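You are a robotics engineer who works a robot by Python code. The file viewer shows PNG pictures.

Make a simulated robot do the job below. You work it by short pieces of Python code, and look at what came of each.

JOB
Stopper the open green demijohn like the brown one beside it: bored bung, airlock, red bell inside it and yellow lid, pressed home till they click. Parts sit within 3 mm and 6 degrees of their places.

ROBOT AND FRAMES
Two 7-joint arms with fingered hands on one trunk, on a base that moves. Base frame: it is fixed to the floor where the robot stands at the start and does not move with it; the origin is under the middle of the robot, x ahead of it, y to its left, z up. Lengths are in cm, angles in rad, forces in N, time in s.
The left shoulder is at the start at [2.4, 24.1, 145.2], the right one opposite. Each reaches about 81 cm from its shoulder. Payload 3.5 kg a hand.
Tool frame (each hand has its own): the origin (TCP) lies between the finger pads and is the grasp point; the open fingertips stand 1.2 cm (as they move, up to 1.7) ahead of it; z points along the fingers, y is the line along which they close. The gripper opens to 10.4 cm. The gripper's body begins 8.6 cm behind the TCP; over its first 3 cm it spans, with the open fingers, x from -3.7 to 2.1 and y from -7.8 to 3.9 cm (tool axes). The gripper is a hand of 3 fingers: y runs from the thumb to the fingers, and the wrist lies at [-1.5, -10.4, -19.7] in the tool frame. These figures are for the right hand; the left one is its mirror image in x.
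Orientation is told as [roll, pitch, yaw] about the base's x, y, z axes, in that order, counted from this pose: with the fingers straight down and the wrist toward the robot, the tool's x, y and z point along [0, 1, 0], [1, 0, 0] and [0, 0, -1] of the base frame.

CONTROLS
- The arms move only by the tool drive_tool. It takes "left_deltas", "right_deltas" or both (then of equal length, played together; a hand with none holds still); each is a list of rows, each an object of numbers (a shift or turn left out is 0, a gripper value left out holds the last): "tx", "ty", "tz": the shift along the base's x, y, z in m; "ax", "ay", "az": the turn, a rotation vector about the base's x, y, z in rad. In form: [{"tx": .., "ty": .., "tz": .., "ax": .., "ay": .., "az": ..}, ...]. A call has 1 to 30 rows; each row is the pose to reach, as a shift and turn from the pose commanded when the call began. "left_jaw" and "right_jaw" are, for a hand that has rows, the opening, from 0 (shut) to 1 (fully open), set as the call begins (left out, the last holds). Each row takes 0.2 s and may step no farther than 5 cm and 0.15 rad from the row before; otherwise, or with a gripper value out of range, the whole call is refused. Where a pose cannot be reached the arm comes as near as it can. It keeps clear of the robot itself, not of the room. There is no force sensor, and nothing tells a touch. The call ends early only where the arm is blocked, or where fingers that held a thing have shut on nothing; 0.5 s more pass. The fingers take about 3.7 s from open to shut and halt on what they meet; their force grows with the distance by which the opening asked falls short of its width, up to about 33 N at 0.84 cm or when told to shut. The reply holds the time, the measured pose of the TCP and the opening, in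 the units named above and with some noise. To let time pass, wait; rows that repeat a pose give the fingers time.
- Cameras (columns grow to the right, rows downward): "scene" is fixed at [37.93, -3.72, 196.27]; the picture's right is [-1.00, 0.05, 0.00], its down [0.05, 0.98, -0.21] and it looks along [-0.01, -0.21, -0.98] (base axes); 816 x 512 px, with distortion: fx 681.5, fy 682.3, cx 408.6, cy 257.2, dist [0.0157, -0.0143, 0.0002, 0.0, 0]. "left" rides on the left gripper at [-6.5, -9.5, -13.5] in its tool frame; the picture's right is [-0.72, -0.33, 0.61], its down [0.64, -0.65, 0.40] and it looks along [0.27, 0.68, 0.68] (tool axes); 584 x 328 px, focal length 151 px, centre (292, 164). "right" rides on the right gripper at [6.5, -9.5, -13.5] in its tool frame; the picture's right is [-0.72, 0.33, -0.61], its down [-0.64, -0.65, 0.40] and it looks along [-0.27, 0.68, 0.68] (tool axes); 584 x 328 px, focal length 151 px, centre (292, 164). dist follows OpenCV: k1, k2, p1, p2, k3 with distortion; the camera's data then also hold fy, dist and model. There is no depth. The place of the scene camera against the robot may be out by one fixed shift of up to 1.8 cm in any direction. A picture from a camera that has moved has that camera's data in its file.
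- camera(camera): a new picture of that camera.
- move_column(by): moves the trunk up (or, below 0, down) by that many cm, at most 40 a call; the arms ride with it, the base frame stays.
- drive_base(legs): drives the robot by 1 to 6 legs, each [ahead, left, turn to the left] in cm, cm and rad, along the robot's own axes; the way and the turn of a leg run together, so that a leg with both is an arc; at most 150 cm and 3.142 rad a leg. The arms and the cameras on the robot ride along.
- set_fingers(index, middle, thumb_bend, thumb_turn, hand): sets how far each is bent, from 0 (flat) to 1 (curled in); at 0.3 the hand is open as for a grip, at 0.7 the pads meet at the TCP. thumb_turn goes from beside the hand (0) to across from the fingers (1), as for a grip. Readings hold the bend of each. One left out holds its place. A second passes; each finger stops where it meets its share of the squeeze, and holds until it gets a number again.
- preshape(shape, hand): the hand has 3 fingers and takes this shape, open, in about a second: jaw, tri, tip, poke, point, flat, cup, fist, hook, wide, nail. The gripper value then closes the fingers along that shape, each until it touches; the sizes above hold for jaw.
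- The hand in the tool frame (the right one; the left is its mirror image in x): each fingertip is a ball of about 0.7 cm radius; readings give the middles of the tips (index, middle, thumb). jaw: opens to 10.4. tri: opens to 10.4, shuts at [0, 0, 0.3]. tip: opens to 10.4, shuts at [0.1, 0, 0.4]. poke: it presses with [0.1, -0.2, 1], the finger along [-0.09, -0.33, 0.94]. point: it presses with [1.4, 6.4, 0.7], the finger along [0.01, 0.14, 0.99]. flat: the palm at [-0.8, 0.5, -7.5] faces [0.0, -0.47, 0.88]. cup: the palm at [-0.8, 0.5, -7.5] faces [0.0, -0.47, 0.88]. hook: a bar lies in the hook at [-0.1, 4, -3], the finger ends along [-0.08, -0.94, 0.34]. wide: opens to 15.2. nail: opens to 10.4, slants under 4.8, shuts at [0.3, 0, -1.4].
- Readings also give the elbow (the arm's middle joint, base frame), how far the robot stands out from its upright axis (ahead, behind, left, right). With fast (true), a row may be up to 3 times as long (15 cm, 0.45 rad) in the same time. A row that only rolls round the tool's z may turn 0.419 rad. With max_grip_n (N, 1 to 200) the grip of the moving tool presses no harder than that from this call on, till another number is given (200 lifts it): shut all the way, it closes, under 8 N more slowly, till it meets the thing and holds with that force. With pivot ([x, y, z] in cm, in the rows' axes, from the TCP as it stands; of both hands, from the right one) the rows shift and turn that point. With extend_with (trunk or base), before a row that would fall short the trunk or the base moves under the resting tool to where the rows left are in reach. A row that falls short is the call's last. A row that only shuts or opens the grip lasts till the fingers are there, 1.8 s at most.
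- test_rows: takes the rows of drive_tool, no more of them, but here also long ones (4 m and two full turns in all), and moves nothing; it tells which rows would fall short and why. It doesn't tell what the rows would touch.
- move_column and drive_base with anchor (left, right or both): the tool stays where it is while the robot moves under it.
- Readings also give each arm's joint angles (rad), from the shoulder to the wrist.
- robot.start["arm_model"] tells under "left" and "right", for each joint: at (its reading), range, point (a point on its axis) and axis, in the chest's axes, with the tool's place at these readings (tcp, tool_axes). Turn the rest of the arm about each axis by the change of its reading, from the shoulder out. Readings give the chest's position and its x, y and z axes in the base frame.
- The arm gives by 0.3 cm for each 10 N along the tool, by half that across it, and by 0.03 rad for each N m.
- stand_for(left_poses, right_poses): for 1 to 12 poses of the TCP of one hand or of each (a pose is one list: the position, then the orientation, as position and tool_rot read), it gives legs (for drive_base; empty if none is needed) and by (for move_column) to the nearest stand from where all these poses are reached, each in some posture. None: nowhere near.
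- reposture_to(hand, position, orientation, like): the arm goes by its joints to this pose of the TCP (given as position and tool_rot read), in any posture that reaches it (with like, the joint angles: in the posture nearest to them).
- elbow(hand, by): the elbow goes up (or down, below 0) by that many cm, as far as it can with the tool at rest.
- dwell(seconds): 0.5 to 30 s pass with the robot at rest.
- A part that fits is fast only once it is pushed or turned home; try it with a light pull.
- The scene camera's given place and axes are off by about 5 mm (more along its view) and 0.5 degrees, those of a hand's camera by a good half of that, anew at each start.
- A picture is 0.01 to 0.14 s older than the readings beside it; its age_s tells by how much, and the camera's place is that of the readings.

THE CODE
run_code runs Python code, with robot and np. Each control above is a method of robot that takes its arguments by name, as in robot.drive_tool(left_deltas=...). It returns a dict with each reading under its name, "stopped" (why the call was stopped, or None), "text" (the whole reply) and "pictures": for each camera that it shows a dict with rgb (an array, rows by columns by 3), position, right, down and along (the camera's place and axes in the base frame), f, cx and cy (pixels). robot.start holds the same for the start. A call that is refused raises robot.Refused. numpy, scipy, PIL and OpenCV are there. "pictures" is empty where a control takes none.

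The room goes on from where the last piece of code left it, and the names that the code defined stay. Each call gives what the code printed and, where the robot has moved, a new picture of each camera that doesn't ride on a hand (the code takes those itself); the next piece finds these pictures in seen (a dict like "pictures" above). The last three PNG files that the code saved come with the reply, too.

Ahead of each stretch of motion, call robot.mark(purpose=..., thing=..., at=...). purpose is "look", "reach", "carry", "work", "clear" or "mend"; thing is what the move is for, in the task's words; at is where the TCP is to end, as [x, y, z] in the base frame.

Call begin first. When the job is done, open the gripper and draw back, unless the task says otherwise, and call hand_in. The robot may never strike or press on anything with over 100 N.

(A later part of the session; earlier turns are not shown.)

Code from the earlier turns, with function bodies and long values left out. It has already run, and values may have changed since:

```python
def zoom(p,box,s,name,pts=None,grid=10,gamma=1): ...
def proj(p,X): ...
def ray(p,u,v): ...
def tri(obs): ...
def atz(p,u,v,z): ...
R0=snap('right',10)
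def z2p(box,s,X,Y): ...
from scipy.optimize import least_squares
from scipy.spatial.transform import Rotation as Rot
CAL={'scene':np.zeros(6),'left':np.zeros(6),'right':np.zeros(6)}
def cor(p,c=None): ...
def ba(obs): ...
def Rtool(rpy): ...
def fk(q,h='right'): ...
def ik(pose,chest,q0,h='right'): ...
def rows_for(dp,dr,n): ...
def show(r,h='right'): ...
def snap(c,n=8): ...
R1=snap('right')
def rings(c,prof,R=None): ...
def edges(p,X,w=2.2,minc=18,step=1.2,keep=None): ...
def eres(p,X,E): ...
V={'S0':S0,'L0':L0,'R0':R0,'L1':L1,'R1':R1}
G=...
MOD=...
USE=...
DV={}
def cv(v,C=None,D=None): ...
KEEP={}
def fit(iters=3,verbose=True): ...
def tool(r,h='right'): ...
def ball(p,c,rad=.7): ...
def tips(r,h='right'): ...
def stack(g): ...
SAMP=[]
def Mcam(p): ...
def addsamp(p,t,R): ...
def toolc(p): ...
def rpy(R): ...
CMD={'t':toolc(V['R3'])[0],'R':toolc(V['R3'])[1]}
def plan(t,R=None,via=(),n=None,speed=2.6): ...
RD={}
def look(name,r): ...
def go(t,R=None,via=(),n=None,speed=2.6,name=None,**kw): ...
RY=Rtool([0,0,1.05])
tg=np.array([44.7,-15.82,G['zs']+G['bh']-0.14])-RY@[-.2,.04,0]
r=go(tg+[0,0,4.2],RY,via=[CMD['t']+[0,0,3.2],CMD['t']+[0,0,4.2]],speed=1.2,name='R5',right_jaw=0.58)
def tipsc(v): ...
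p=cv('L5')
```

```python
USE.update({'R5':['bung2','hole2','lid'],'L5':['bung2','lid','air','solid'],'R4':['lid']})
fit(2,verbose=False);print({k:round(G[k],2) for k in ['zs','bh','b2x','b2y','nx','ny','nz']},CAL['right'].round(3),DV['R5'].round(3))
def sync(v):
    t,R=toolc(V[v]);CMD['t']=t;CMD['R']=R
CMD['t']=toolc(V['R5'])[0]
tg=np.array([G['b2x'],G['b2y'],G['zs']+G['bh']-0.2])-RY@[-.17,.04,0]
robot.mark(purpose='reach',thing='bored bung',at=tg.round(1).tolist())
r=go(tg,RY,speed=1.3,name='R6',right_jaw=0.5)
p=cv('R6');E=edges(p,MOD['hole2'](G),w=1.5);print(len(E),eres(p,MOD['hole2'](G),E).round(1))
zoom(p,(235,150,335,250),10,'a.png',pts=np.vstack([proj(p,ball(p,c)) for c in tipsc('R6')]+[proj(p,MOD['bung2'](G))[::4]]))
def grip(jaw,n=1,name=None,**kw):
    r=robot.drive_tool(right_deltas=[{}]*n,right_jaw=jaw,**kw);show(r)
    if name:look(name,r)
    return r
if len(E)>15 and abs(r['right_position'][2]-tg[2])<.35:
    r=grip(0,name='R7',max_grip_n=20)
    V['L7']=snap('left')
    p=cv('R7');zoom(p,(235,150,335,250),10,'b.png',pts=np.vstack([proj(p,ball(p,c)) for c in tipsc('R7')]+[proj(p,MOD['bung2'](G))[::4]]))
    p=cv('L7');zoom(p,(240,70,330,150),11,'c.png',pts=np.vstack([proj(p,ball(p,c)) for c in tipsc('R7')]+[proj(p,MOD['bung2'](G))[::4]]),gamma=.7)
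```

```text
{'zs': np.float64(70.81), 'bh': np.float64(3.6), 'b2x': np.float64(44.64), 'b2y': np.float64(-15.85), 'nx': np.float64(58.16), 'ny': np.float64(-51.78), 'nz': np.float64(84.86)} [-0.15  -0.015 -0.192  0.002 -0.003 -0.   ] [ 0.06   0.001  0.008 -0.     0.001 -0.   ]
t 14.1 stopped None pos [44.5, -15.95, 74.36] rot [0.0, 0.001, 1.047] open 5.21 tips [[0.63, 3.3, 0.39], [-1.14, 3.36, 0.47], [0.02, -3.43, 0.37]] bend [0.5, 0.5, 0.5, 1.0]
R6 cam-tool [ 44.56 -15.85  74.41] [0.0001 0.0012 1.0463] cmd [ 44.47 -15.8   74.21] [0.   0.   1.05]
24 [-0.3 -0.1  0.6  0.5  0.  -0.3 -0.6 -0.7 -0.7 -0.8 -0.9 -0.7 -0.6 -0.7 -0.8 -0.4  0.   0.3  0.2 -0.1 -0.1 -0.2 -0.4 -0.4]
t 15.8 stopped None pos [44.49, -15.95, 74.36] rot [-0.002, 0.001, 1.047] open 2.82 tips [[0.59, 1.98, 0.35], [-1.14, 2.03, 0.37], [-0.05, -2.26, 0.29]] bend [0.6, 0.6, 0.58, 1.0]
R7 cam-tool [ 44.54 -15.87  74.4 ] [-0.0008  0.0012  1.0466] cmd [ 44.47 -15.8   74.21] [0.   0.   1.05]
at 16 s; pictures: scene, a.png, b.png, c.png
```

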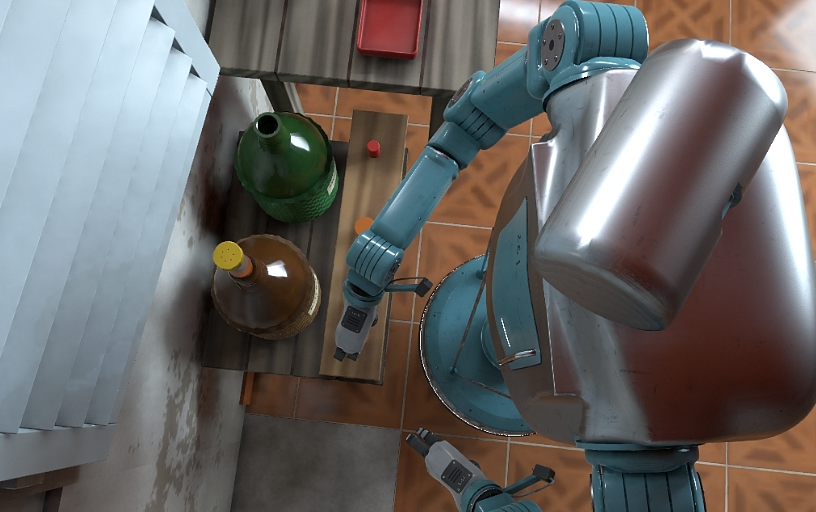

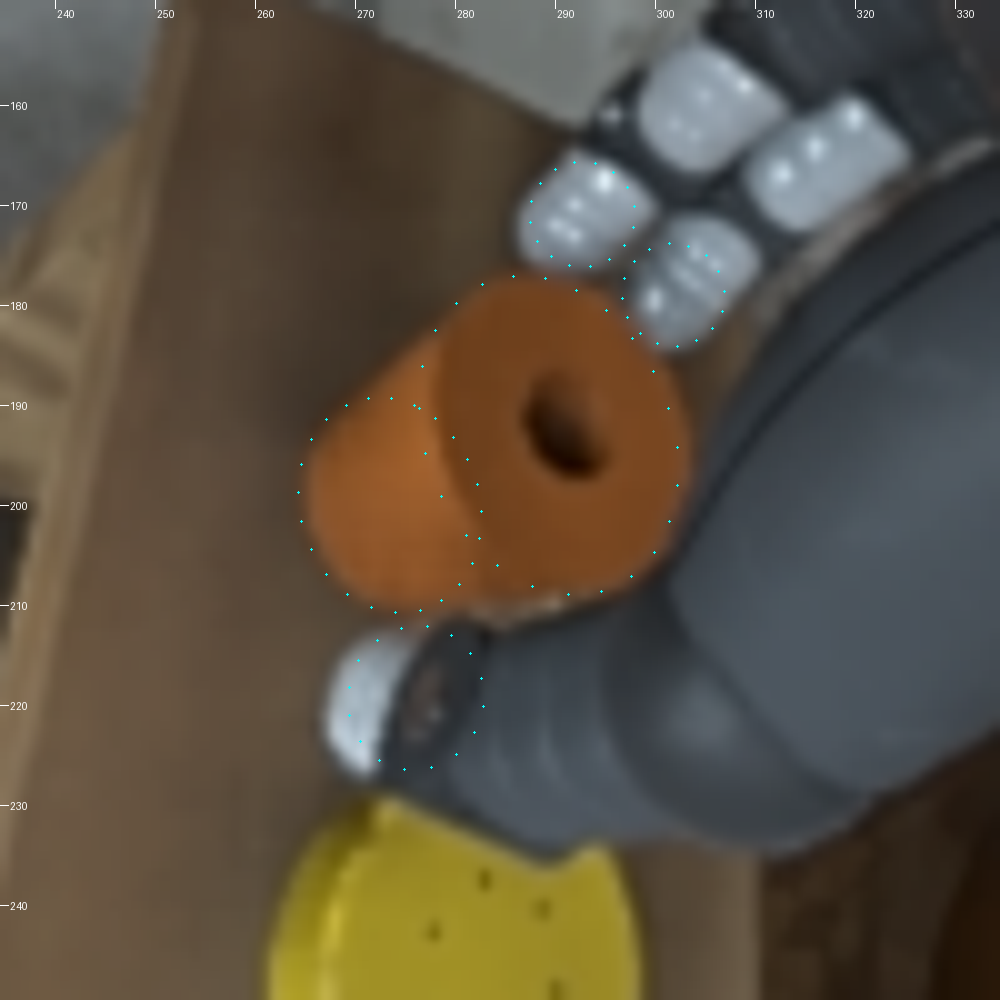

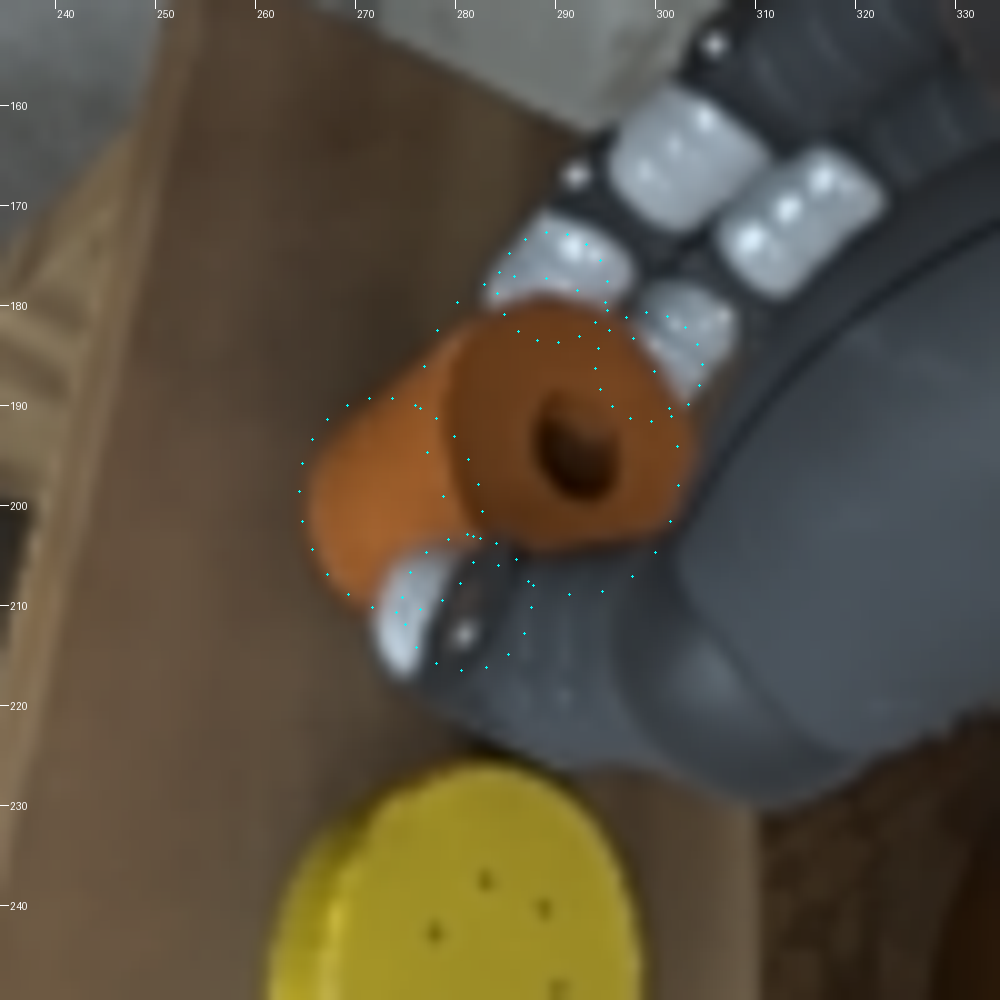

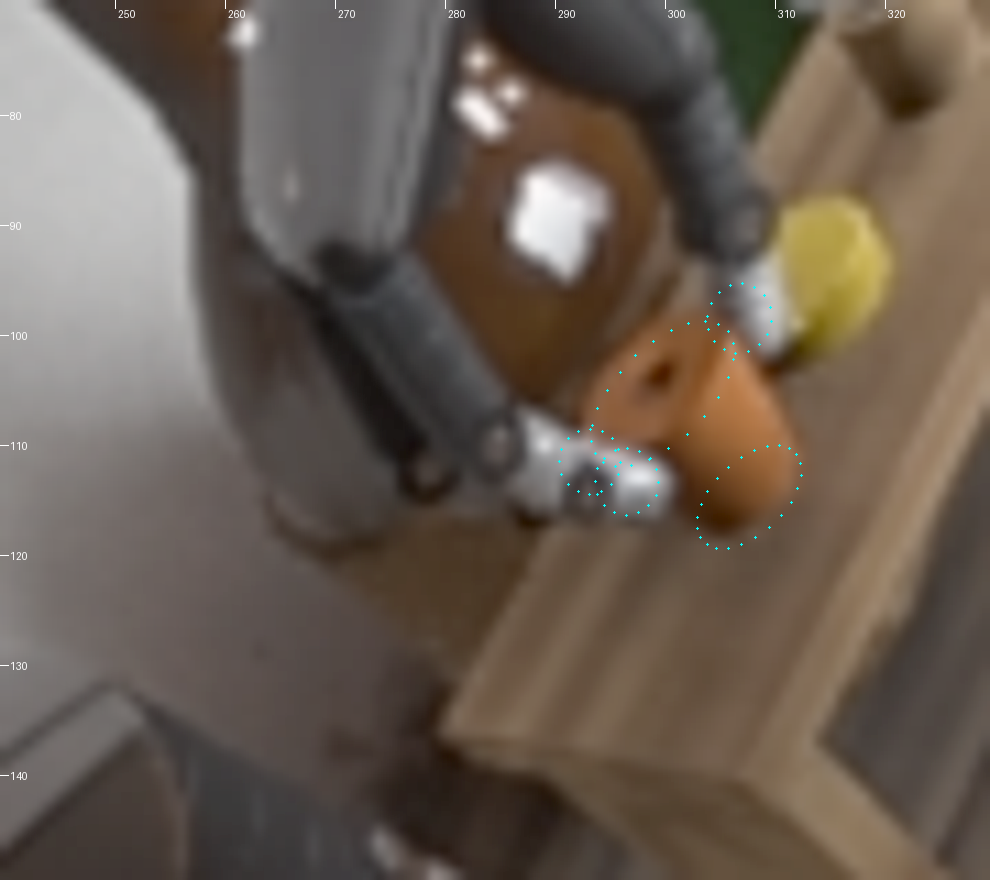

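```python
CMD['t']=CMD['t']+[.04,-.04,.1]
NK=np.array([G['nx'],G['ny'],G['nz']])
tg=NK+[0,0,6.5]-RY@[-.2,-.1,0]
robot.mark(purpose='carry',thing='bored bung',at=(tg-[0,0,5.1]).round(1).tolist())
via=[CMD['t']+[0,0,7],np.array([45.5,-19,90]),np.array([53,-46,92])]
rows,Q,_=plan(tg,RY,via);print(Q.round(1)[::2].tolist());tx=robot.test_rows(right_deltas=rows)['text'];print(tx[:80])
if tx.startswith('every'):
    r=go(tg,RY,via,name='R8');print(r['right_joint angles'],r['right_elbow'])
    V['S8']=snap('scene');V['L8']=snap('left')
    p=cv('R8');zoom(p,(225,150,325,250),10,'a.png',pts=proj(p,MOD['neck'](G))[::4],gamma=.7)
    p=cv('S8');zoom(p,(190,20,340,170),7,'b.png',pts=proj(p,MOD['neck'](G))[::4])
    zoom(V['R8'],(0,0,584,328),2,'c.png',grid=50)
```

```text
[[44.5, -15.8, 74.6], [44.5, -15.8, 77.1], [44.6, -16.2, 81.5], [45.2, -18.1, 86.9], [46.9, -23.9, 89.7], [48.7, -30.7, 90.8], [50.7, -37.4, 91.3], [52.7, -43.4, 91.7], [54.9, -48.0, 91.7], [57.2, -50.6, 91.5], [58.0, -51.6, 91.4]]
every row is in reach
right fingertips at the last pose, as now bent (base frame
t 20.5 stopped None pos [58.23, -51.64, 91.36] rot [0.0, 0.001, 1.047] open 2.71 tips [[0.68, 2.01, 0.38], [-1.14, 2.03, 0.37], [0.07, -2.34, 0.25]] bend [0.6, 0.6, 0.58, 1.0]
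R8 cam-tool [ 58.23 -51.65  91.24] [-0.0005  0.0016  1.0481] cmd [ 58.04 -51.59  91.36] [0.   0.   1.05]
[0.6, 0.86, -0.377, 1.48, 1.431, -1.311, -0.904] [26.29, -64.07, 108.28]
at 20 s; pictures: scene, a.png, b.png, c.png
```

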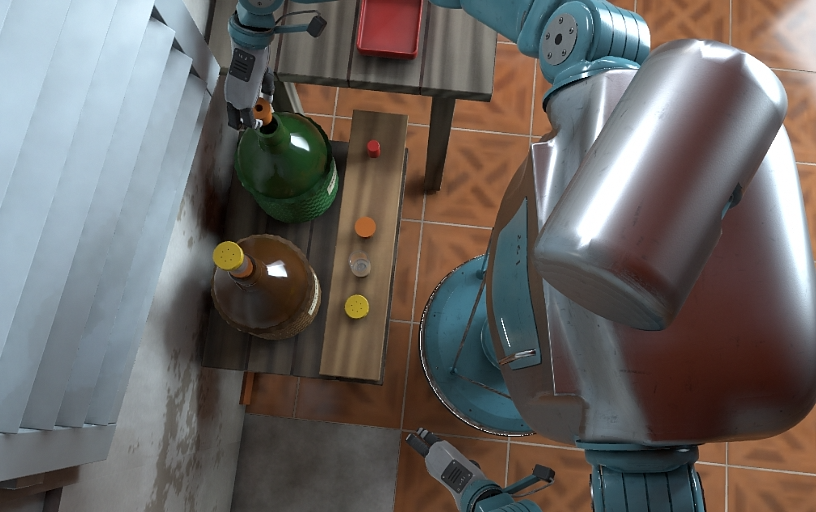

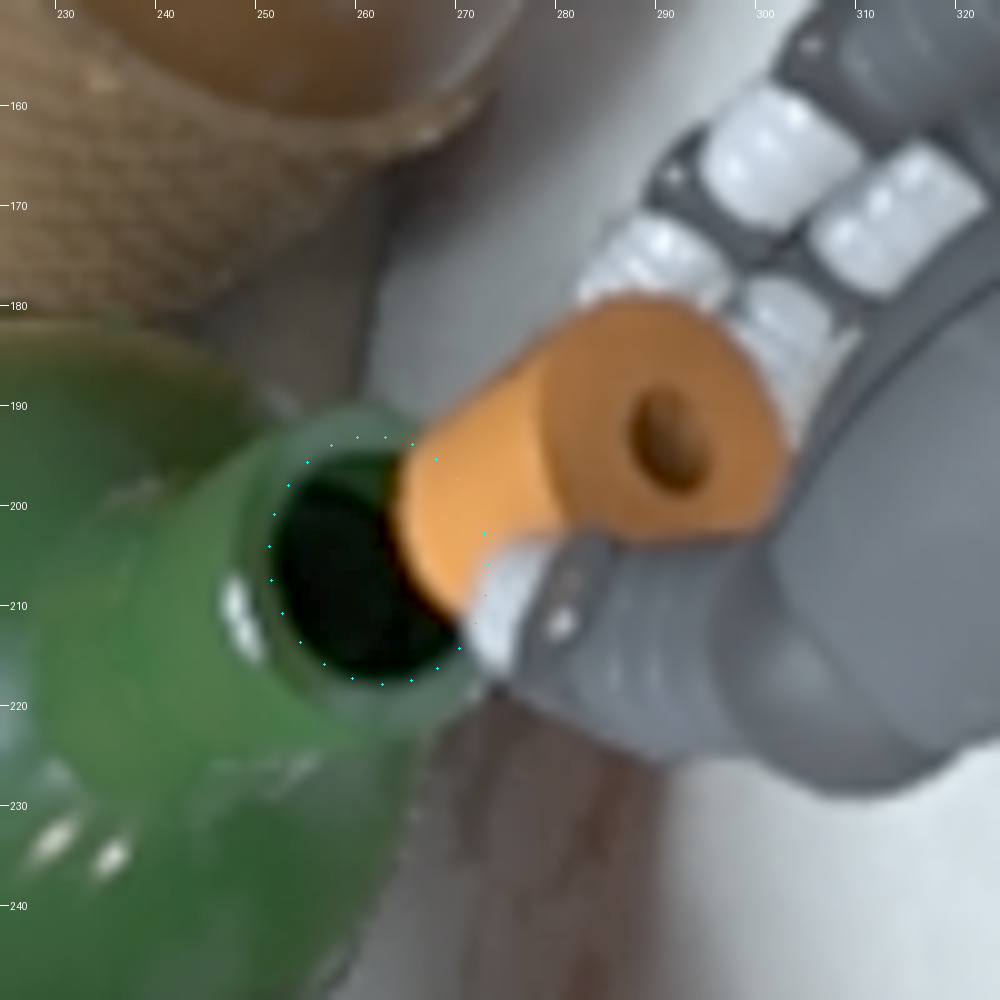

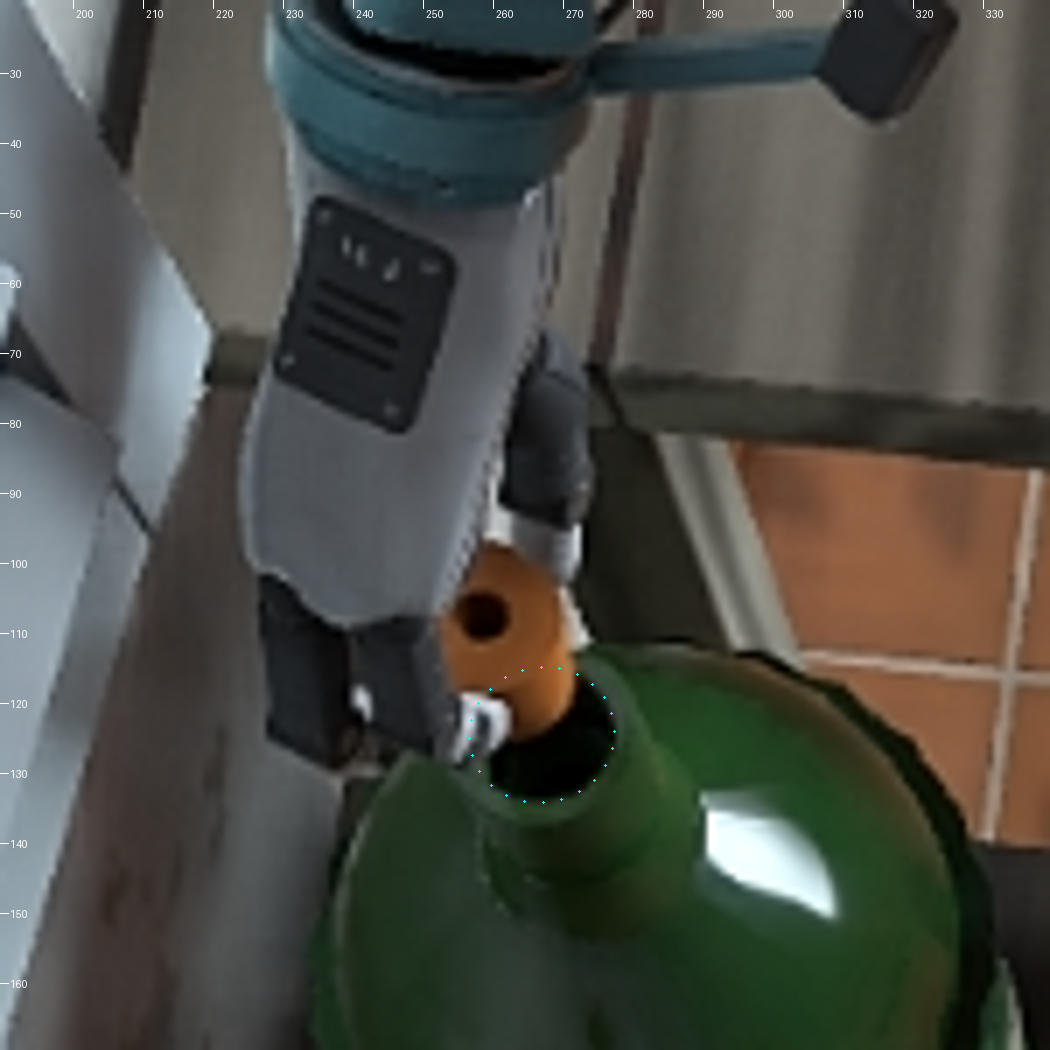

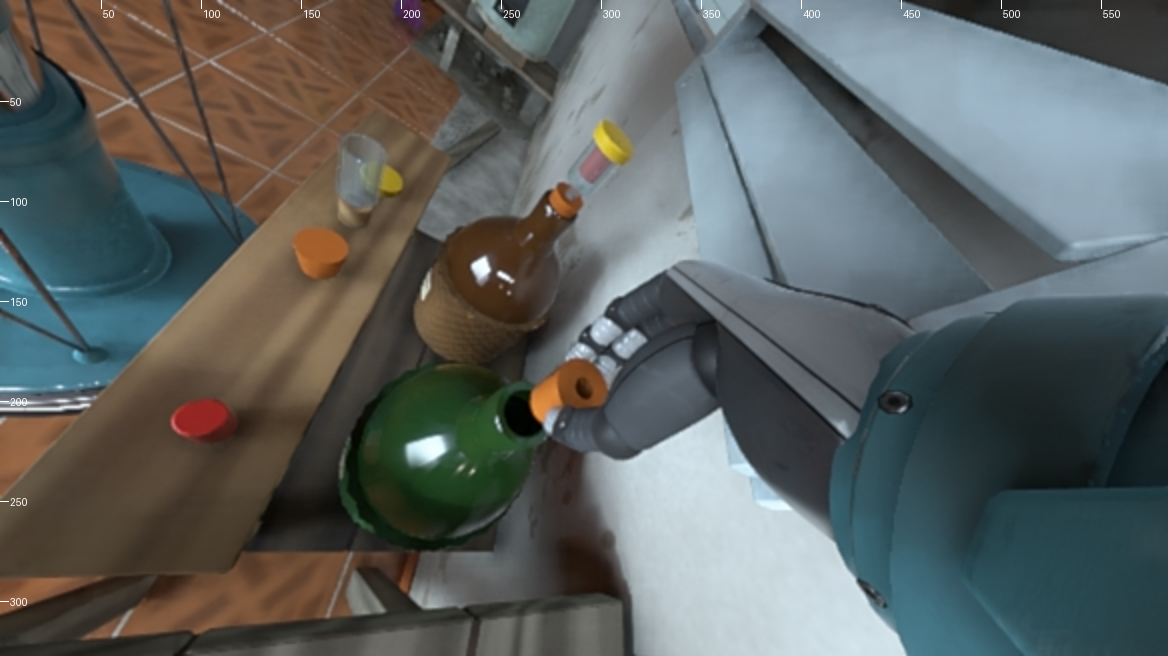

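```python
USE['R8']=['neck','olid','obung','solid','bell','air']
KEEP[('R8','neck')]=lambda q,n,ci,co: ci[0]<45 and co[0]<90
USE['R6']=['bung2','hole2']
fit(2,verbose=False);print({k:round(float(G[k]),2) for k in ['zs','nx','ny','nz','nr','obz','olz','ax','ay','az','rx','ry']},CAL['right'].round(3),DV['R8'].round(3))
def fitpose(x0,parts,iters=4,tiltsig=.15):
    # parts: (view, profile, w, keep); x = top centre xyz, tilt rx, ry
    x=np.array(x0,float);mk=lambda x,pr:rings(x[:3],pr,Rot.from_rotvec([x[3],x[4],0]).as_matrix())
    for it in range(iters):
        Es=[edges(cv(v),mk(x,pr),w=w,keep=k) for v,pr,w,k in parts]
        f=lambda y:np.concatenate([eres(cv(v),mk(y,pr),E)/.25 for (v,pr,w,k),E in zip(parts,Es) if len(E)]+[(y[3:]-np.array(x0[3:]))/tiltsig,(y[:3]-np.array(x0[:3]))/2])
        s=least_squares(f,x,loss='cauchy',f_scale=1.5);x=s.x
    print('pose',x[:3].round(2),'tilt deg',np.degrees(x[3:]).round(1),'sd',np.sqrt(np.diag(np.linalg.inv(s.jac.T@s.jac))).round(3),[(len(E),round(float(eres(cv(v),mk(x,pr),E).std()),2)) for (v,pr,w,k),E in zip(parts,Es) if len(E)])
    return x
def mk(x,pr):return rings(x[:3],pr,Rot.from_rotvec([x[3],x[4],0]).as_matrix())
def axis(x):return Rot.from_rotvec([x[3],x[4],0]).apply([0,0,1])
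PB=[(G['br'],0),(G['br0'],-G['bh'])];PH=[(G['hr'],0)]
org=lambda c:c[0]>1.35*c[1] and c[1]>1.3*c[2]
kR=lambda q,n,ci,co:org(ci) and not org(co) and not(q[0]>269 and q[1]>197)
kS=lambda q,n,ci,co:org(ci) and not org(co) and q[0]>262
t,_=toolc(V['R8'])
xb=fitpose(np.r_[t+RY@[-.2,-.15,0],0,0],[('R8',PB,2.2,kR),('R8',PH,1.5,None),('S8',PB,1.8,kS),('S8',PH,1.5,None)])
print('bottom',xb[:3]-axis(xb)*3.6)
p=cv('R8');zoom(p,(235,165,315,235),12,'a.png',pts=proj(p,np.vstack([MOD['neck'](G),mk(xb,PB+PH)]))[::3],gamma=.7)
p=cv('S8');zoom(p,(235,85,295,145),14,'b.png',pts=proj(p,np.vstack([MOD['neck'](G),mk(xb,PB+PH)]))[::3],gamma=.7)
```

```text
{'zs': 70.83, 'nx': 58.18, 'ny': -51.77, 'nz': 84.81, 'nr': 1.75, 'obz': 86.24, 'olz': 94.28, 'ax': 43.71, 'ay': -28.15, 'az': 80.56, 'rx': 40.44, 'ry': -51.1} [-0.152 -0.039 -0.182  0.002 -0.004  0.   ] [ 0.025 -0.032 -0.031  0.    -0.     0.001]
pose [ 58.27 -51.85  91.52] tilt deg [-0.3  0.4] sd [0.012 0.009 0.015 0.009 0.005] [(49, 0.24), (24, 0.22), (20, 0.42), (19, 0.22)]
bottom [ 58.24570322 -51.87091272  87.92001269]
at 20 s; pictures: a.png, b.png
```

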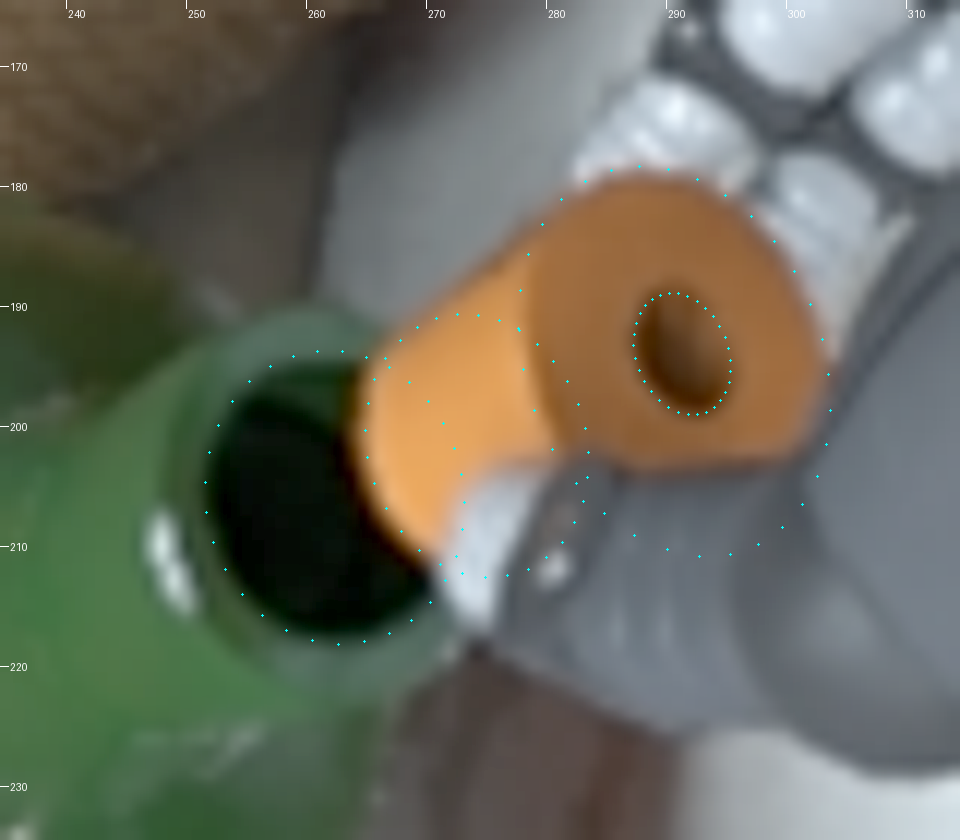

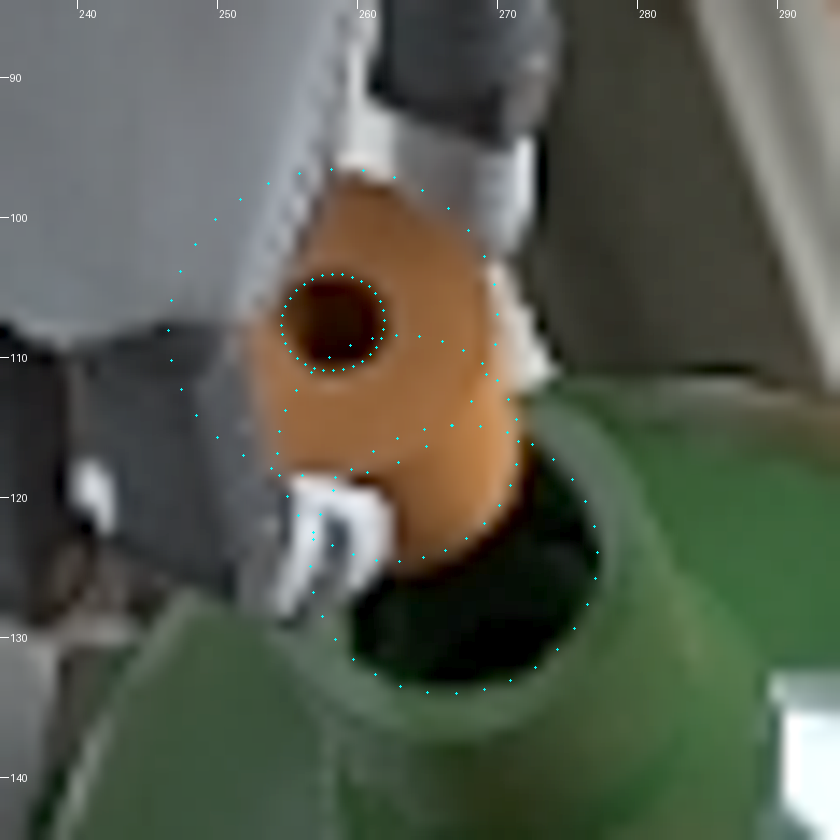

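```python
tg=CMD['t']+[-.07,.09,-5.35]
robot.mark(purpose='carry',thing='bored bung',at=tg.round(1).tolist())
r=go(tg,RY,n=7,name='R9')
V['S9']=snap('scene')
def bungfit(vr,vs,x0,free=False):
    k0=lambda q,n,ci,co:org(ci) and not org(co)
    k1=lambda q,n,ci,co:k0(q,n,ci,co) and q[1]<197
    PT=[(G['br'],0)]
    x=fitpose(x0,[(vr,PT,2,k0 if free else k1),(vr,PH,1.5,None),(vs,PT,1.8,kS),(vs,PH,1.5,None)])
    p=cv(vr);zoom(p,(240,160,320,230),12,'a.png',pts=proj(p,np.vstack([rings([G['nx'],G['ny'],G['nz']],[(2.3,0)]),mk(x,PT+PH)]))[::3],gamma=.7)
    p=cv(vs);zoom(p,(235,90,295,150),14,'b.png',pts=proj(p,np.vstack([rings([G['nx'],G['ny'],G['nz']],[(2.3,0)]),mk(x,PT+PH)]))[::3],gamma=.7)
    return x
xb9=bungfit('R9','S9',np.r_[xb[:3]+toolc(V['R9'])[0]-toolc(V['R8'])[0],0,0])
```

```text
t 22.1 stopped None pos [57.94, -51.48, 86.29] rot [-0.002, 0.001, 1.047] open 2.71 tips [[0.68, 2.01, 0.38], [-1.14, 2.03, 0.37], [0.07, -2.34, 0.25]] bend [0.6, 0.6, 0.58, 1.0]
R9 cam-tool [ 57.96 -51.48  86.17] [-0.0029  0.0008  1.0474] cmd [ 57.97 -51.5   86.01] [0.   0.   1.05]
pose [ 58.07 -51.7   86.43] tilt deg [1.1 2. ] sd [0.017 0.01  0.022 0.014 0.014] [(30, 0.22), (24, 0.32), (21, 0.42), (18, 0.39)]
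at 22 s; pictures: scene, a.png, b.png
```

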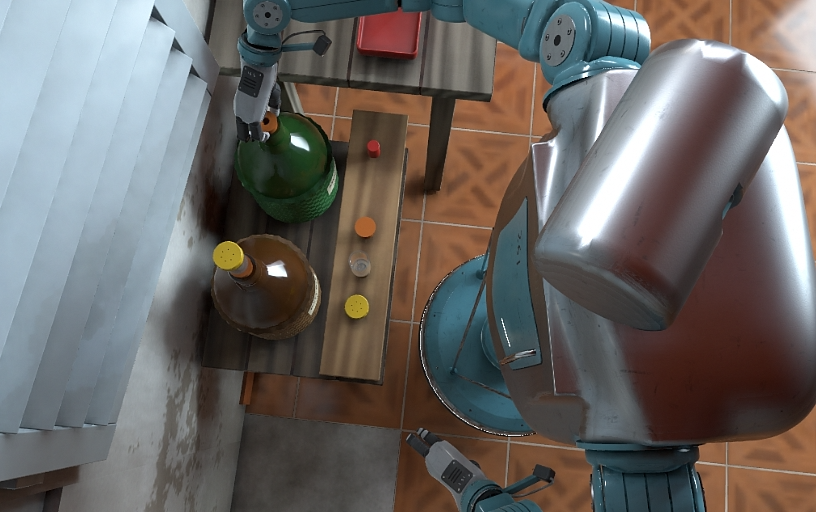

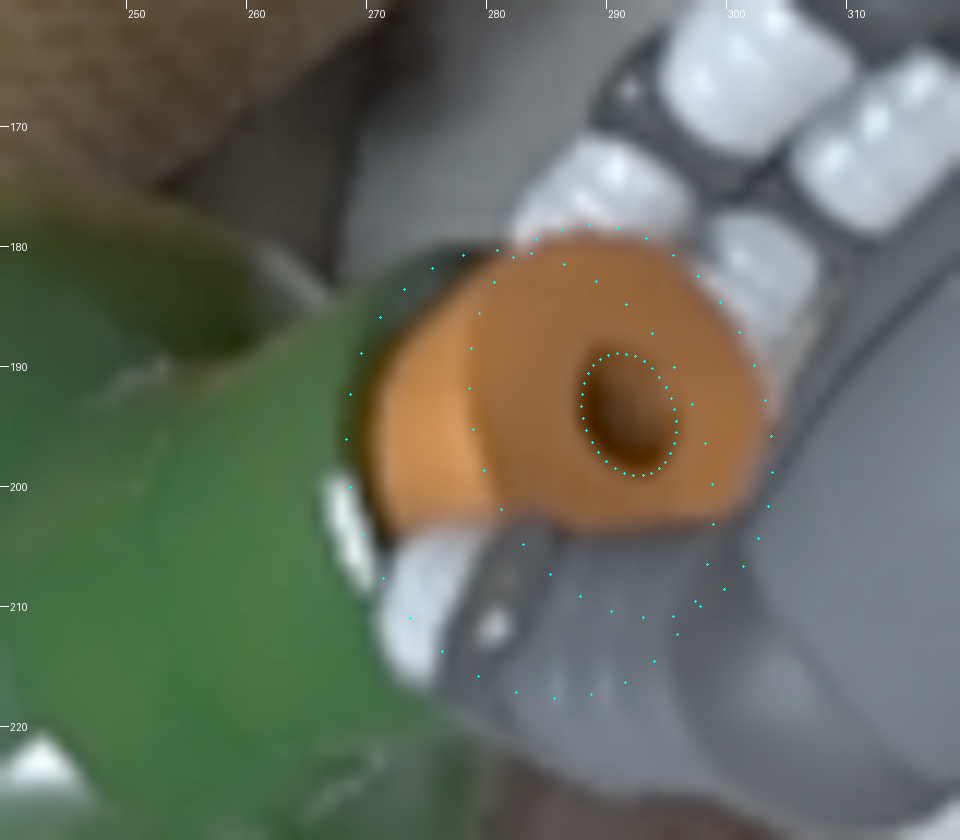

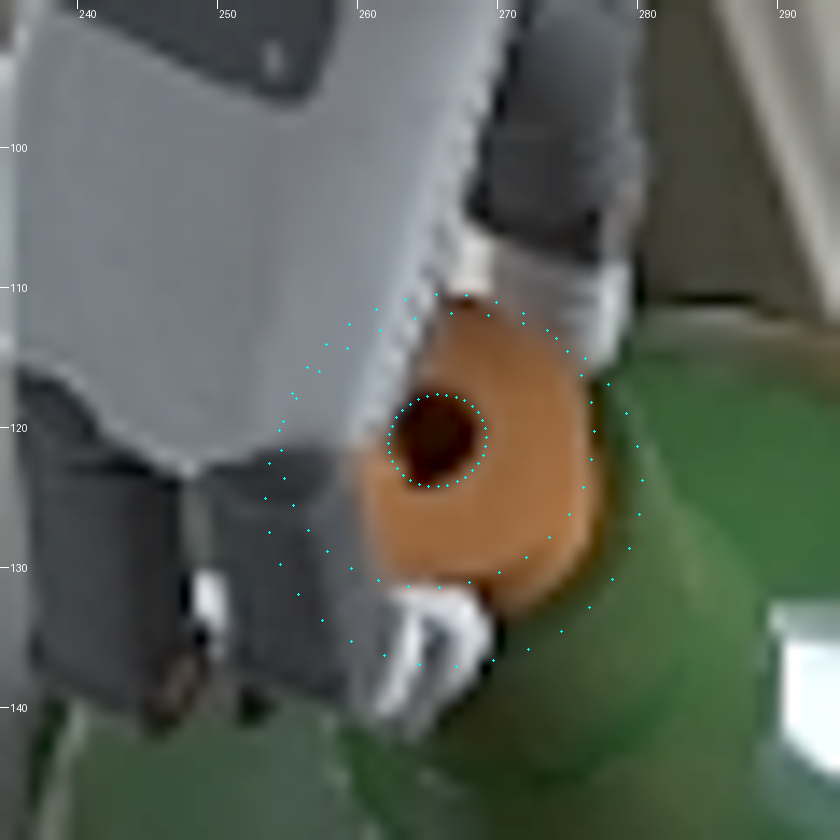

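```python
tg=CMD['t']+[.06,-.04,-.75]
robot.mark(purpose='work',thing='bored bung',at=tg.round(1).tolist())
r=go(tg,RY,n=4,name='R10')
V['S10']=snap('scene')
xb10=bungfit('R10','S10',np.r_[xb9[:3]+(toolc(V['R10'])[0]-toolc(V['R9'])[0])*.8,0,0])
```

```text
t 23.1 stopped None pos [58.2, -51.38, 86.19] rot [-0.004, -0.009, 1.047] open 2.75 tips [[0.66, 1.98, 0.35], [-1.06, 1.93, 0.34], [0.07, -2.34, 0.25]] bend [0.61, 0.61, 0.57, 1.0]
R10 cam-tool [ 58.05 -51.42  86.1 ] [-0.0018 -0.0089  1.0476] cmd [ 58.03 -51.54  85.26] [0.   0.   1.05]
pose [ 58.12 -51.71  86.35] tilt deg [1.2 3.5] sd [0.015 0.01  0.02  0.013 0.012] [(28, 0.19), (24, 0.36), (20, 0.45), (18, 0.38)]
at 23 s; pictures: scene, a.png, b.png
```

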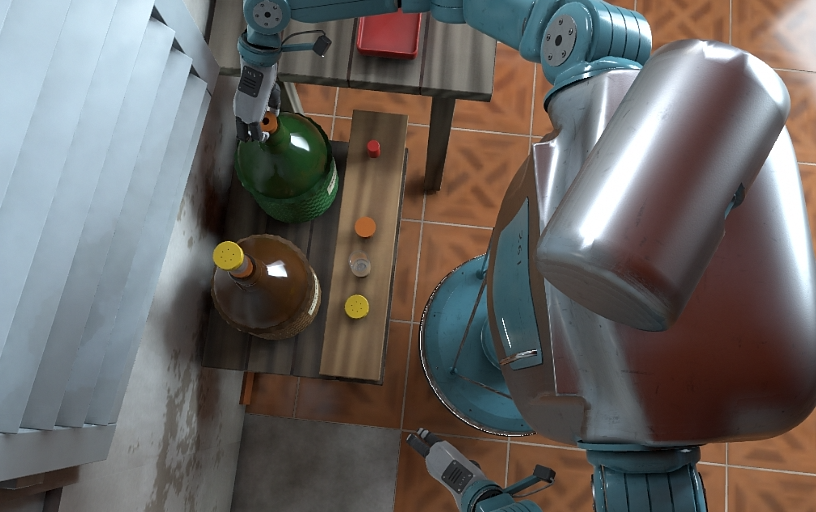

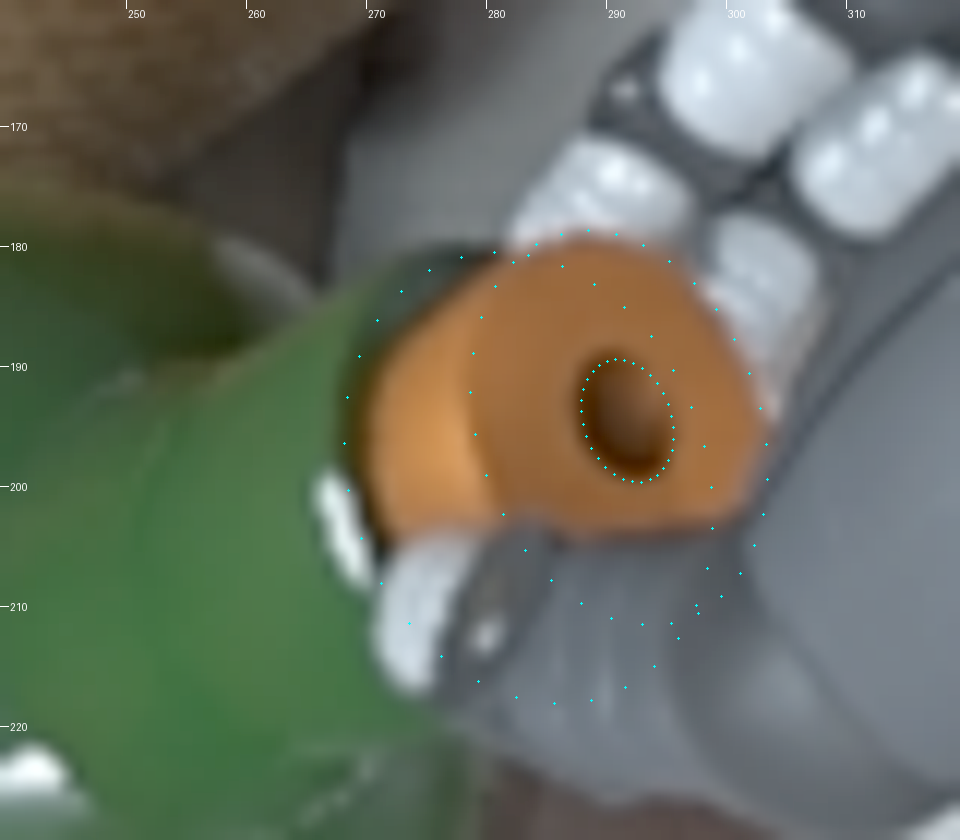

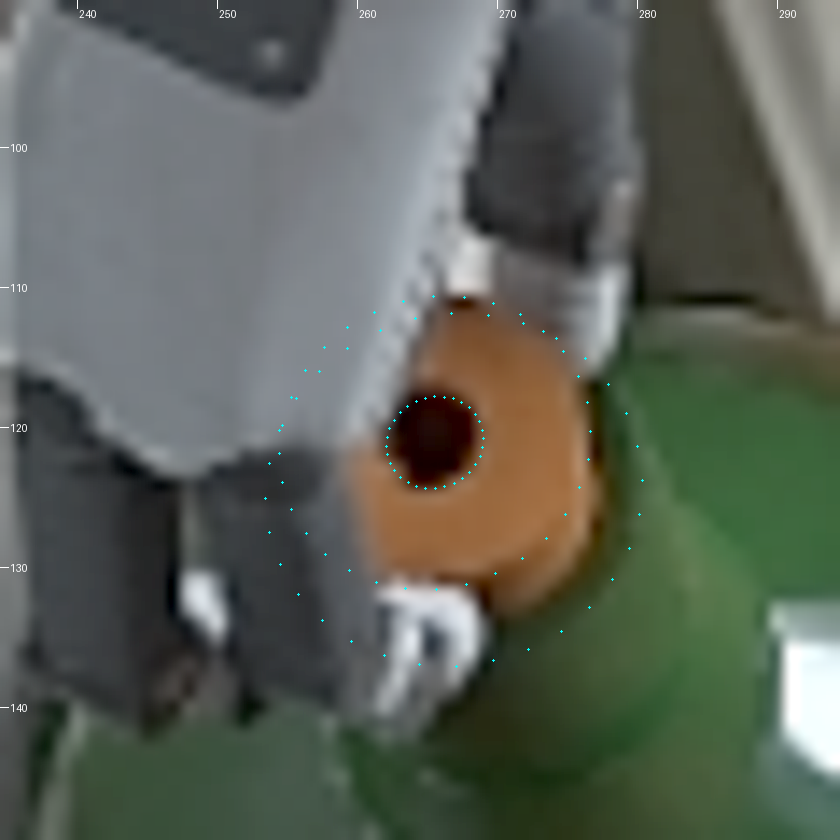

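```python
tg=np.r_[CMD['t'][:2],86.5]
robot.mark(purpose='work',thing='bored bung',at=tg.round(1).tolist())
r=go(tg,RY,n=4,name='R11')
V['S11']=snap('scene')
xb11=bungfit('R11','S11',np.r_[xb10[:3]+(toolc(V['R11'])[0]-toolc(V['R10'])[0])*.8,0,0])
```

```text
t 24.0 stopped None pos [58.04, -51.5, 86.19] rot [0.001, 0.001, 1.049] open 2.69 tips [[0.67, 2.01, 0.4], [-1.15, 2.02, 0.41], [0.07, -2.34, 0.25]] bend [0.6, 0.6, 0.57, 1.0]
R11 cam-tool [ 58.1  -51.57  86.13] [0.0027 0.0017 1.0482] cmd [ 58.03 -51.54  86.5 ] [0.   0.   1.05]
pose [ 58.18 -51.79  86.27] tilt deg [-0.3  0.8] sd [0.014 0.01  0.019 0.012 0.012] [(31, 0.26), (24, 0.28), (19, 0.46), (18, 0.29)]
at 24 s; pictures: scene, a.png, b.png
```

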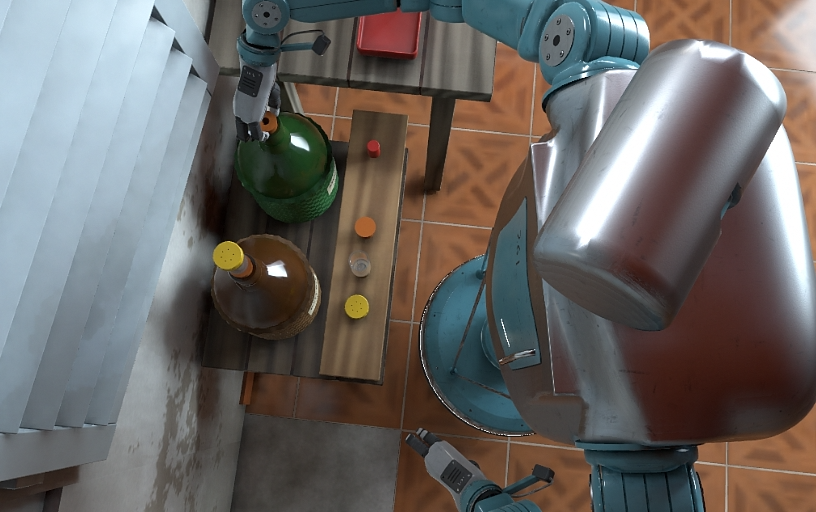

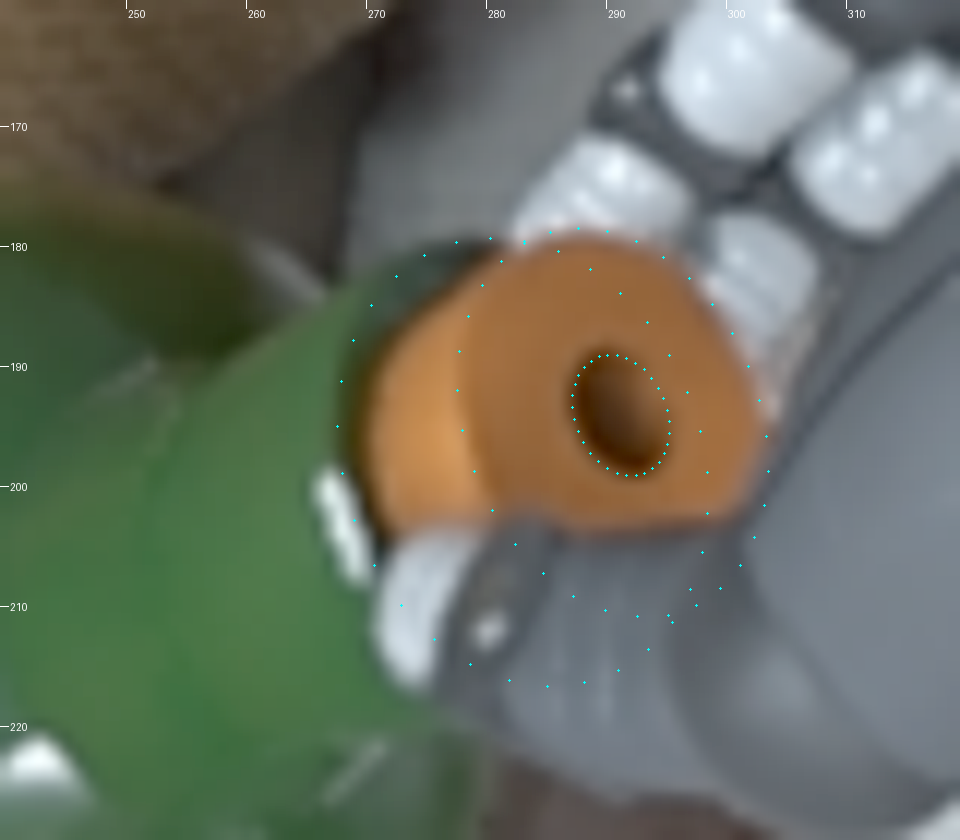

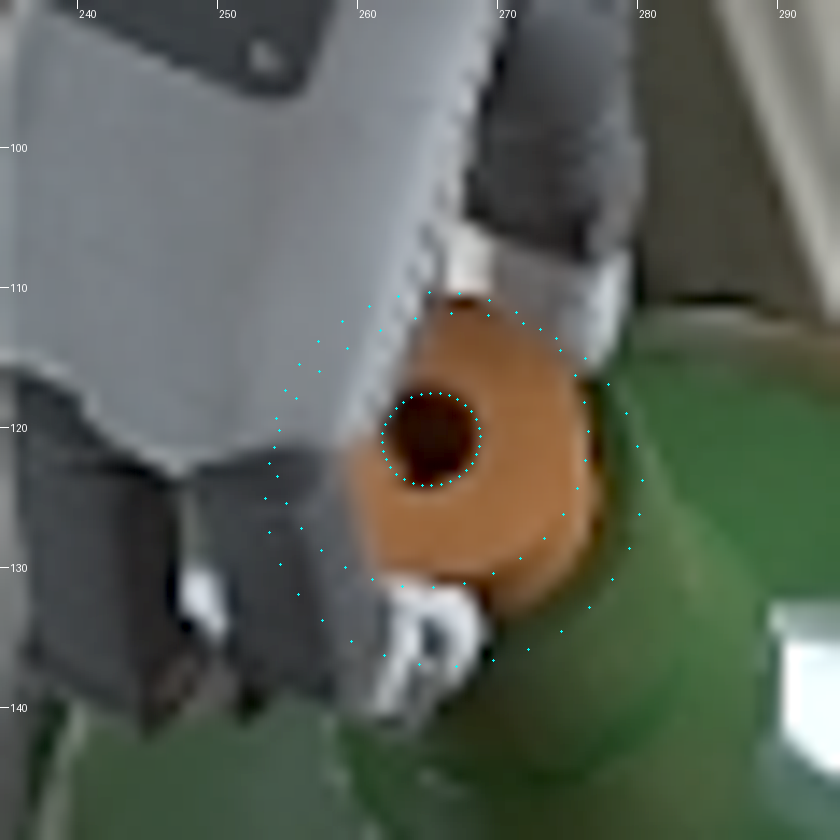

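```python
robot.mark(purpose='clear',thing='bored bung',at=[58.0,-51.5,89.5])
r=grip(0.56,name='R12');V['S12']=snap('scene')
OFF=np.array([-.17,-.13,0])
tg=np.array([G['ax'],G['ay'],G['az']-2.2])-RY@OFF
robot.mark(purpose='reach',thing='airlock',at=tg.round(1).tolist())
r=go(tg+[0,0,6],RY,via=[CMD['t']+[0,0,4.5],np.array([54,-45,91]),tg+[0,-1,10.5]],name='R13')
V['S13']=snap('scene');V['L13']=snap('left')
xb12=bungfit('R12','S13',np.r_[xb11[:3],0,0])
p=cv('R13');zoom(p,(225,165,305,245),12,'a.png',pts=proj(p,MOD['air'](G))[::4],gamma=.8)
p=cv('L13');zoom(p,(260,0,350,90),11,'c.png',pts=proj(p,MOD['air'](G))[::4],gamma=.7)
```

```text
t 25.4 stopped None pos [58.15, -51.54, 86.46] rot [-0.003, 0.0, 1.049] open 5.62 tips [[0.57, 3.6, 0.37], [-1.07, 3.58, 0.38], [0.01, -3.72, 0.29]] bend [0.48, 0.48, 0.5, 1.0]
R12 cam-tool [ 58.16 -51.73  86.58] [-0.0018  0.0028  1.0476] cmd [ 58.03 -51.54  86.5 ] [0.   0.   1.05]
t 28.7 stopped None pos [43.79, -27.86, 84.22] rot [-0.003, 0.0, 1.049] open 5.65 tips [[0.57, 3.6, 0.37], [-1.07, 3.58, 0.38], [0.01, -3.72, 0.29]] bend [0.48, 0.48, 0.49, 1.0]
R13 cam-tool [ 43.79 -27.8   84.3 ] [-0.0005  0.0011  1.0484] cmd [ 43.63 -27.95  84.36] [0.   0.   1.05]
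pose [ 58.22 -51.83  86.31] tilt deg [-1.5 -2.2] sd [0.01  0.01  0.016 0.014 0.01 ] [(32, 0.18), (24, 0.22), (19, 0.2), (19, 0.19)]
at 29 s; pictures: scene, b.png, a.png, c.png
```

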